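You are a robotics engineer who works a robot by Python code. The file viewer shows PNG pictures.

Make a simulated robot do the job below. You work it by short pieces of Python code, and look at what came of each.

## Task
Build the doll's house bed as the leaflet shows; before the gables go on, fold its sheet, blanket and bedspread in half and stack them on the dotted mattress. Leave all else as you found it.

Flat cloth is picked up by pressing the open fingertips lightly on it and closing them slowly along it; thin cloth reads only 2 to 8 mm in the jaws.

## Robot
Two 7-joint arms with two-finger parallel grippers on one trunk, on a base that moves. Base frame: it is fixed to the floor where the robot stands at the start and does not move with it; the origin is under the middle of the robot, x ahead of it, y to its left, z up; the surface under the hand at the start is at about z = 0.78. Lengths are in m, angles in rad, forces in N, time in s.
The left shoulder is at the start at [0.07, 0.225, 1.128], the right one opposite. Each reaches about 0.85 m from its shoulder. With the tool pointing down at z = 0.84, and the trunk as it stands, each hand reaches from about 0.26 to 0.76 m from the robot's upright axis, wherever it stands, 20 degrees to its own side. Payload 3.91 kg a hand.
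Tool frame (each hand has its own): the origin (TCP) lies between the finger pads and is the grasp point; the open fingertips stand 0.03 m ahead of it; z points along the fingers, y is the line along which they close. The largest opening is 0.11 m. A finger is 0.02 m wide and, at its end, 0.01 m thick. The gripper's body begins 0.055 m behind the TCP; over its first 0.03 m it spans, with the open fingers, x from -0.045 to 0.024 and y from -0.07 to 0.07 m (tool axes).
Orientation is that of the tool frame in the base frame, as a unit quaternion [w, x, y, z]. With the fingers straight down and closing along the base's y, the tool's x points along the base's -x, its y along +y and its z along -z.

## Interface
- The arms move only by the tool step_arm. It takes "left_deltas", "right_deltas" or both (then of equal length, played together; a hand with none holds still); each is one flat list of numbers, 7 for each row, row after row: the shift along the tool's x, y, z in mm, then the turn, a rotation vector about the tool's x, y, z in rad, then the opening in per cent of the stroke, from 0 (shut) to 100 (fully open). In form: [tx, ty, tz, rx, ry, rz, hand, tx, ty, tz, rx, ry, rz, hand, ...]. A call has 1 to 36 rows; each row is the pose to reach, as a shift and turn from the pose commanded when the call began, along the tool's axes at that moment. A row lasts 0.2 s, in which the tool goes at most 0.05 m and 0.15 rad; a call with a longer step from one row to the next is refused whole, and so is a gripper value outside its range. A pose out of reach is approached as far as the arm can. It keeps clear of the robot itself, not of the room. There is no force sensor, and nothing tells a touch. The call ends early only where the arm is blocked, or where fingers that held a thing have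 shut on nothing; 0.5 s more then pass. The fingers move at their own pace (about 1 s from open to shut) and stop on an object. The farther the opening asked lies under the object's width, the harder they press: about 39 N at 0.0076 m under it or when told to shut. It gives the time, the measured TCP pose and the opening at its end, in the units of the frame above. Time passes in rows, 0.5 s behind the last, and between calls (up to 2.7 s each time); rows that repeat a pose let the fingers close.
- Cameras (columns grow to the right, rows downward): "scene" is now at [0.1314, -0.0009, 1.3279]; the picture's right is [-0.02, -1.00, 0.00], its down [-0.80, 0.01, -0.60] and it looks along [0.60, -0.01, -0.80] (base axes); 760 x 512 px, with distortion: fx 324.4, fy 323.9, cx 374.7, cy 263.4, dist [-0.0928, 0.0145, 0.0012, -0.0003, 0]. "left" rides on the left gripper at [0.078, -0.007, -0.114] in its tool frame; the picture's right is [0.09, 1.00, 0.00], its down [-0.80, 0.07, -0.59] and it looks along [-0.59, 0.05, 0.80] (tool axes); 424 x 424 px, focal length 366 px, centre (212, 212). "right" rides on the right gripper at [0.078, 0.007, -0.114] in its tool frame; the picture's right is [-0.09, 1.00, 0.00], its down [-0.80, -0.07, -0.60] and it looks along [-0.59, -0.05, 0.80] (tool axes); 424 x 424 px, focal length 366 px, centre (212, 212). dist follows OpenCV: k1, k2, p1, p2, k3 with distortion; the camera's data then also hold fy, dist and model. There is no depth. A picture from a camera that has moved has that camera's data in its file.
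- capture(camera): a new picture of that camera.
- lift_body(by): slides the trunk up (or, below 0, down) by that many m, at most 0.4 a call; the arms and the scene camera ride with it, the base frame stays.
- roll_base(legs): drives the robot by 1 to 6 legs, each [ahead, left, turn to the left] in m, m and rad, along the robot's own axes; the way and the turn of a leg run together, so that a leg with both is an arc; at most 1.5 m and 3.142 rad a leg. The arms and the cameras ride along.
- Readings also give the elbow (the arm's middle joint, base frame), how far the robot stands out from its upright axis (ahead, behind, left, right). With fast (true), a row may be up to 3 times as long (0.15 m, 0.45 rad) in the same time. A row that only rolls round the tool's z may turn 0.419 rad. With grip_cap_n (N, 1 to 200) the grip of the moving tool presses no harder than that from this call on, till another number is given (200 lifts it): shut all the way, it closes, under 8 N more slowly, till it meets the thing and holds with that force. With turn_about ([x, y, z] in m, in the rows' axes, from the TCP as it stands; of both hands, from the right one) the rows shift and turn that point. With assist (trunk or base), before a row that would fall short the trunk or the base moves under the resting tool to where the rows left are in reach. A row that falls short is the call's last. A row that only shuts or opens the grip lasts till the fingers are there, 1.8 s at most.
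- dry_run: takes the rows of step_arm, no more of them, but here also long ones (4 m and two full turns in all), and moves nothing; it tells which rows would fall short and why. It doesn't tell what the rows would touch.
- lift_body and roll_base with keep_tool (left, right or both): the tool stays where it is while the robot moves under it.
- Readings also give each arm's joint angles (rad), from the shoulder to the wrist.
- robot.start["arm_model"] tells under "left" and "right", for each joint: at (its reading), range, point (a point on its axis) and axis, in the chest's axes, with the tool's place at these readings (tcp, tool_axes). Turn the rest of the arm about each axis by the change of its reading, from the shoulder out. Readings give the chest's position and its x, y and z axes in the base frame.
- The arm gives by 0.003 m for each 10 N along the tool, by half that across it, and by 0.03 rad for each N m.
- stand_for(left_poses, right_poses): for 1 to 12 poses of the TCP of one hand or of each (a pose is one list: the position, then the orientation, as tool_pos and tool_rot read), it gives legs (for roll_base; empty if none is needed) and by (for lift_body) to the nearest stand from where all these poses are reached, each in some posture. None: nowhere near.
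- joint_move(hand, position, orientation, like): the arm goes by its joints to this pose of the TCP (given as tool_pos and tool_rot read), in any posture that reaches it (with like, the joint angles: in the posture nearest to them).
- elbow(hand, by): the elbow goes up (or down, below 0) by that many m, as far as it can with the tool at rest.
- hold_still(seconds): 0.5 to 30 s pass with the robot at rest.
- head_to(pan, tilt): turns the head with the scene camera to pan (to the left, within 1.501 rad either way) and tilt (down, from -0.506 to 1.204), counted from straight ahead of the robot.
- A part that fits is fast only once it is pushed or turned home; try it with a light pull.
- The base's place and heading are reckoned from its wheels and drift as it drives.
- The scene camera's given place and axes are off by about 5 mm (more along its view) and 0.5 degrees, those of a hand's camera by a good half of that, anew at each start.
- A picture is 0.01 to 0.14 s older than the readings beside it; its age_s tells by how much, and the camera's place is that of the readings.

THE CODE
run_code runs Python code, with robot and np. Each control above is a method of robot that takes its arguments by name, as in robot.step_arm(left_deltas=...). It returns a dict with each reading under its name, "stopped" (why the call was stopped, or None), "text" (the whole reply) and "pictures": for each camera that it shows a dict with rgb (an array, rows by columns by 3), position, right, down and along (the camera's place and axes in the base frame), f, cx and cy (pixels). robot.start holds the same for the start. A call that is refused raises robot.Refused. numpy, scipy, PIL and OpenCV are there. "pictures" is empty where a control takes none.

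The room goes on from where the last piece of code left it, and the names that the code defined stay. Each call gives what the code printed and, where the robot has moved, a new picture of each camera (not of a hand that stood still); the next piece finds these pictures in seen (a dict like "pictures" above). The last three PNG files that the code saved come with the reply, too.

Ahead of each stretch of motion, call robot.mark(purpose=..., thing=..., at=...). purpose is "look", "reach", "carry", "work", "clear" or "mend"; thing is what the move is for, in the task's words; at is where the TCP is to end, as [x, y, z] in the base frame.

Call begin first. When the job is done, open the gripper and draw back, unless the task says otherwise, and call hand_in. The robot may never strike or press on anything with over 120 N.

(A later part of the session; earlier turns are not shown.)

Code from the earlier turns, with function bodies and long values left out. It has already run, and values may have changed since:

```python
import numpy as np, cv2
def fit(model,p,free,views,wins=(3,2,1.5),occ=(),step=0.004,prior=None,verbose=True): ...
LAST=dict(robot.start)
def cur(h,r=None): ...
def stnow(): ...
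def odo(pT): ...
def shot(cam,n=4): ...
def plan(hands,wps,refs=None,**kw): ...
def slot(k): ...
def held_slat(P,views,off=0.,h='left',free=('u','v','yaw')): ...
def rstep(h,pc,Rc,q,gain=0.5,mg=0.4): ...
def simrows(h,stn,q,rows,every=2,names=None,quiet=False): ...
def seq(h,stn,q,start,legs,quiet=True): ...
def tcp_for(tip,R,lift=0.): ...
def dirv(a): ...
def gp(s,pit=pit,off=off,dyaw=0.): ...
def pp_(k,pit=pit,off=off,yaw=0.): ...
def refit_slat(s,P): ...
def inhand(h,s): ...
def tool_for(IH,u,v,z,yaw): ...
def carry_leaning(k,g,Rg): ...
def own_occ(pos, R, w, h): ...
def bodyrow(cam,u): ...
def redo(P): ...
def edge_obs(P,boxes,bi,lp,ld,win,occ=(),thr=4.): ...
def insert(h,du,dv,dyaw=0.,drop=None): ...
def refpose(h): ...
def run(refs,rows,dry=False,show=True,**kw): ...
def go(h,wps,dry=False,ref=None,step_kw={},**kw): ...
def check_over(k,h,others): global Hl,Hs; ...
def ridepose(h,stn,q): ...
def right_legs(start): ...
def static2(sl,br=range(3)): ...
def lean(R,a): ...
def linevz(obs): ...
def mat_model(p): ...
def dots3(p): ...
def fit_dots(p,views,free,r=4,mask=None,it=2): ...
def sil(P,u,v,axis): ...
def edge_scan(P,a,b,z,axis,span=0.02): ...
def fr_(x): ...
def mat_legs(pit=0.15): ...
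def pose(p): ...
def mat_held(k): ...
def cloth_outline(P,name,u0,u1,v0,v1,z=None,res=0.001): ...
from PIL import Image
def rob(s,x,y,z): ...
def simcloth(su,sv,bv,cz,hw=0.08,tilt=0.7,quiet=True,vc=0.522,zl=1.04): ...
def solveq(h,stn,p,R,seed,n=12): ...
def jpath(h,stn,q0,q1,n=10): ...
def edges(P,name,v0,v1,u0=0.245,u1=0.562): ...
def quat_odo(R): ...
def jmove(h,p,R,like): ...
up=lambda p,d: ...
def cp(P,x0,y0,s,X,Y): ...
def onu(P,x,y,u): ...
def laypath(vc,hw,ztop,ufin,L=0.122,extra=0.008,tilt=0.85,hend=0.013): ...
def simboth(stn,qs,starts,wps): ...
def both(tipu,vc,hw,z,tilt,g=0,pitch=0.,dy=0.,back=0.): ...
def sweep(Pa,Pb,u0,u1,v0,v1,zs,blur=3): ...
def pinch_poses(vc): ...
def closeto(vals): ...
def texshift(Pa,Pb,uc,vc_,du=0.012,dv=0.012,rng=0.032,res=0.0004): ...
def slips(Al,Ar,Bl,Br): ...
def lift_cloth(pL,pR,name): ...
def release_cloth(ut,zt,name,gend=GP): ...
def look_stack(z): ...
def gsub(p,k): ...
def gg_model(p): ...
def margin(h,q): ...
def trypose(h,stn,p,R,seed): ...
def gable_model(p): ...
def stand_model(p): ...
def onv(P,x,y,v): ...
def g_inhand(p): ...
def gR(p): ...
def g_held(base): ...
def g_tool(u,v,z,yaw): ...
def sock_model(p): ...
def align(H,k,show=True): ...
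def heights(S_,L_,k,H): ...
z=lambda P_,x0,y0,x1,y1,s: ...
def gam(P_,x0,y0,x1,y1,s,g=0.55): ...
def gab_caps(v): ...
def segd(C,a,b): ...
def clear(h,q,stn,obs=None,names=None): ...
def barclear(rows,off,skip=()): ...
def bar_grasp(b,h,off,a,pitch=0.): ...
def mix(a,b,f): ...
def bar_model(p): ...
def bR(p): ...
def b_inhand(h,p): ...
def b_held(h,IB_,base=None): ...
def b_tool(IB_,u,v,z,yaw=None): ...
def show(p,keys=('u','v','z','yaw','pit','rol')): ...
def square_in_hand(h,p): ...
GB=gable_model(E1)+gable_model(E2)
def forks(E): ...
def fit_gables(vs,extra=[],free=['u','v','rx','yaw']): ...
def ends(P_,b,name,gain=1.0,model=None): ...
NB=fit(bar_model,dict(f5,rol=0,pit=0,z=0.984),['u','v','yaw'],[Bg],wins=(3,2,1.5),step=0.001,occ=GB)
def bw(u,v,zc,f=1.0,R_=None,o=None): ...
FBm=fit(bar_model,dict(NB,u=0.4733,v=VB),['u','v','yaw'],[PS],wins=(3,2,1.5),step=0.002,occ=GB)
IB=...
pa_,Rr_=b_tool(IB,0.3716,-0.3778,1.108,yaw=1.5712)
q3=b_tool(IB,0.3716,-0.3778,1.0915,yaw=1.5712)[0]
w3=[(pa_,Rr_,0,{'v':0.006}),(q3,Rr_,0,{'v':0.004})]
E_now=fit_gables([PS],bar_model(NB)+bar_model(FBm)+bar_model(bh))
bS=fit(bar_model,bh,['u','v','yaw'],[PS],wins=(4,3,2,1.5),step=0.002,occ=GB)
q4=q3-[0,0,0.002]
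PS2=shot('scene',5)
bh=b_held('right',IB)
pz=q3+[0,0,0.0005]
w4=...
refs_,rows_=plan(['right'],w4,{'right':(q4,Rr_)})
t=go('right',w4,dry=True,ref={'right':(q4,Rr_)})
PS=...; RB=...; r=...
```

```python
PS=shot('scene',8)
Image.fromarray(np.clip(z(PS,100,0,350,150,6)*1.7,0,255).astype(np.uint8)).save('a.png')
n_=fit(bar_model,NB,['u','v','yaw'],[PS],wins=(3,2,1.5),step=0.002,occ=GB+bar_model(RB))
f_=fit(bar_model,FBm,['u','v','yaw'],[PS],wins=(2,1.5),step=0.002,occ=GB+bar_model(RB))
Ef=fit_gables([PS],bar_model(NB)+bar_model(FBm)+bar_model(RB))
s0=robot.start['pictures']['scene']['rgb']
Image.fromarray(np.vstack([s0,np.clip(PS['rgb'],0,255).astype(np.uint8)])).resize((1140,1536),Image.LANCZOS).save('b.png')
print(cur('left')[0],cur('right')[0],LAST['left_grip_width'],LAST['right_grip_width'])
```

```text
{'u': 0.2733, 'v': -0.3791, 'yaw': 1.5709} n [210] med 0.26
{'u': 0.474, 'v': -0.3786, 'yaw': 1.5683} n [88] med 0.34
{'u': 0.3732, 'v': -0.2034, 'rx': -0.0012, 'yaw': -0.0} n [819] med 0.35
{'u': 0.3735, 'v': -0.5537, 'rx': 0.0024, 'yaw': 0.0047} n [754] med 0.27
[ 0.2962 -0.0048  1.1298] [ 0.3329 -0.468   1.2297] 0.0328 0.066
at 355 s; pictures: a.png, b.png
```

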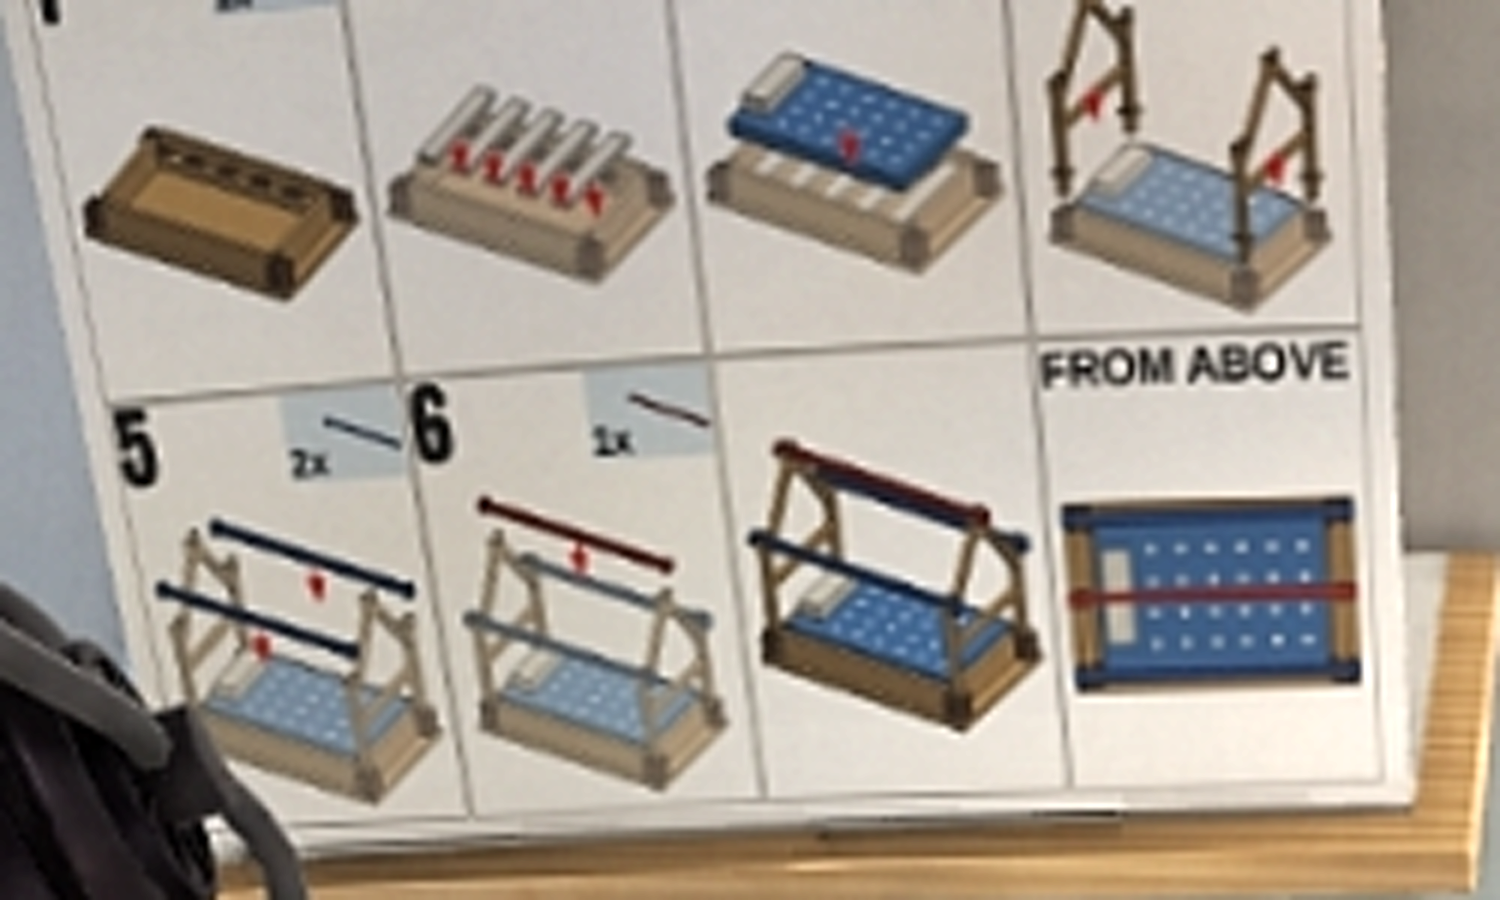

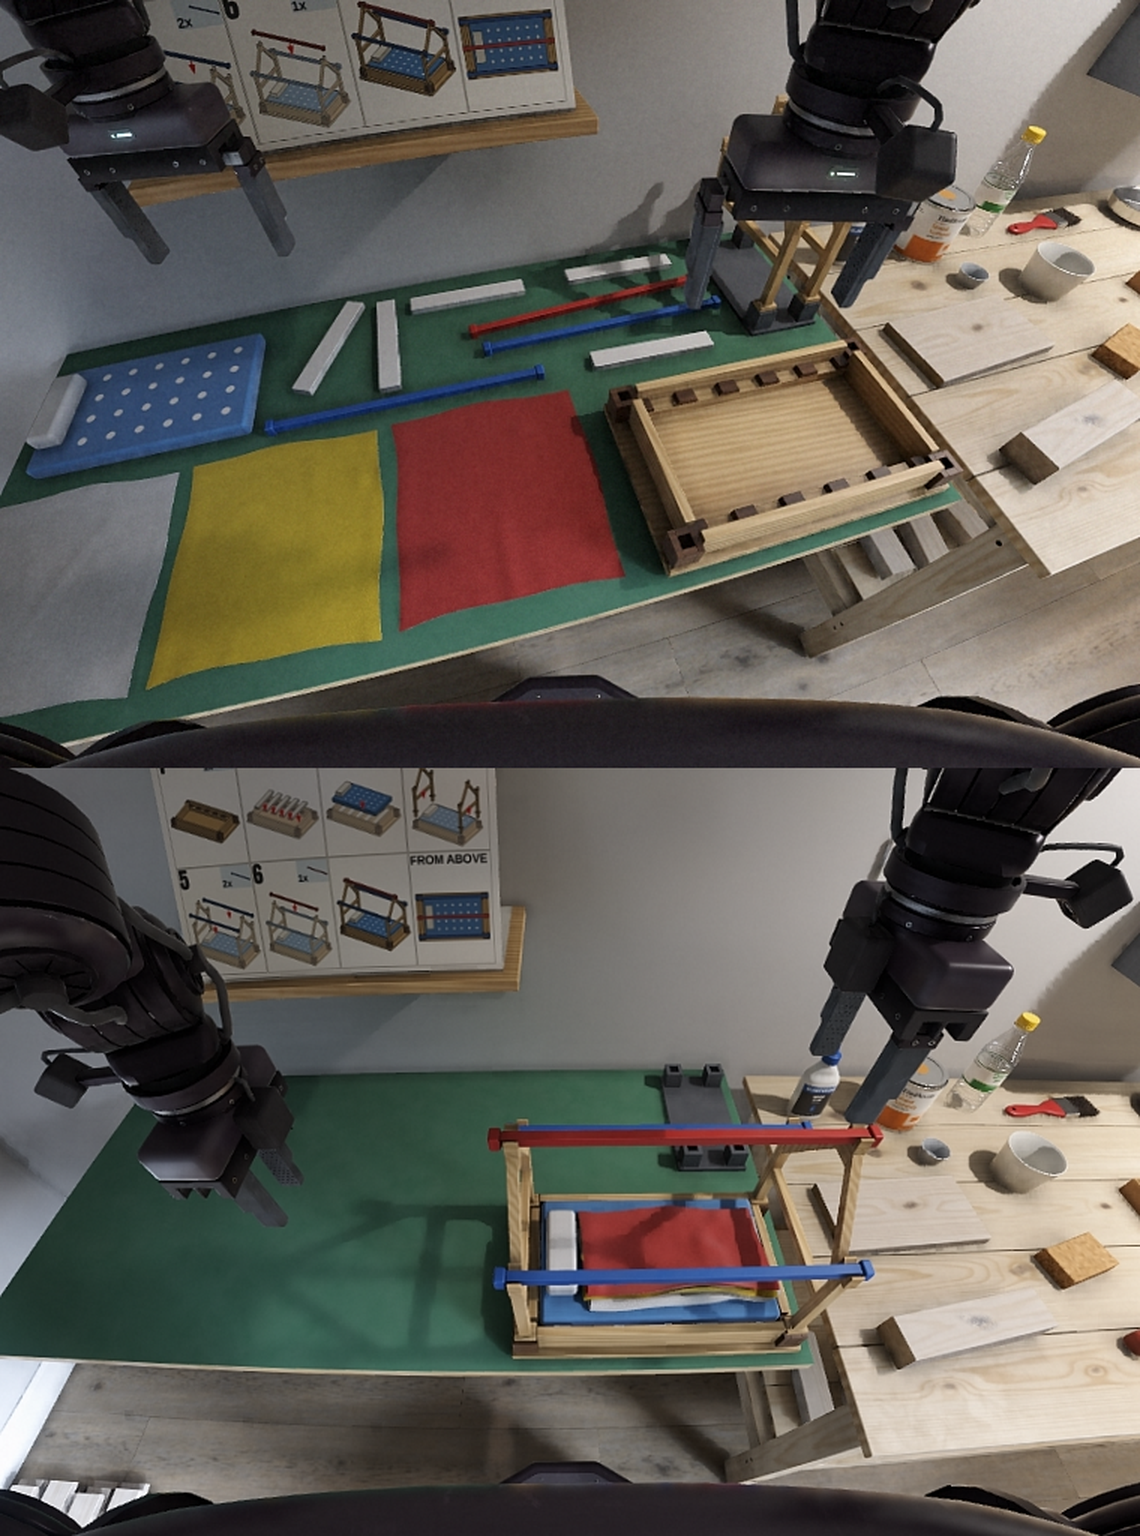

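Request:
hand_in()

```text
Handed in.
```

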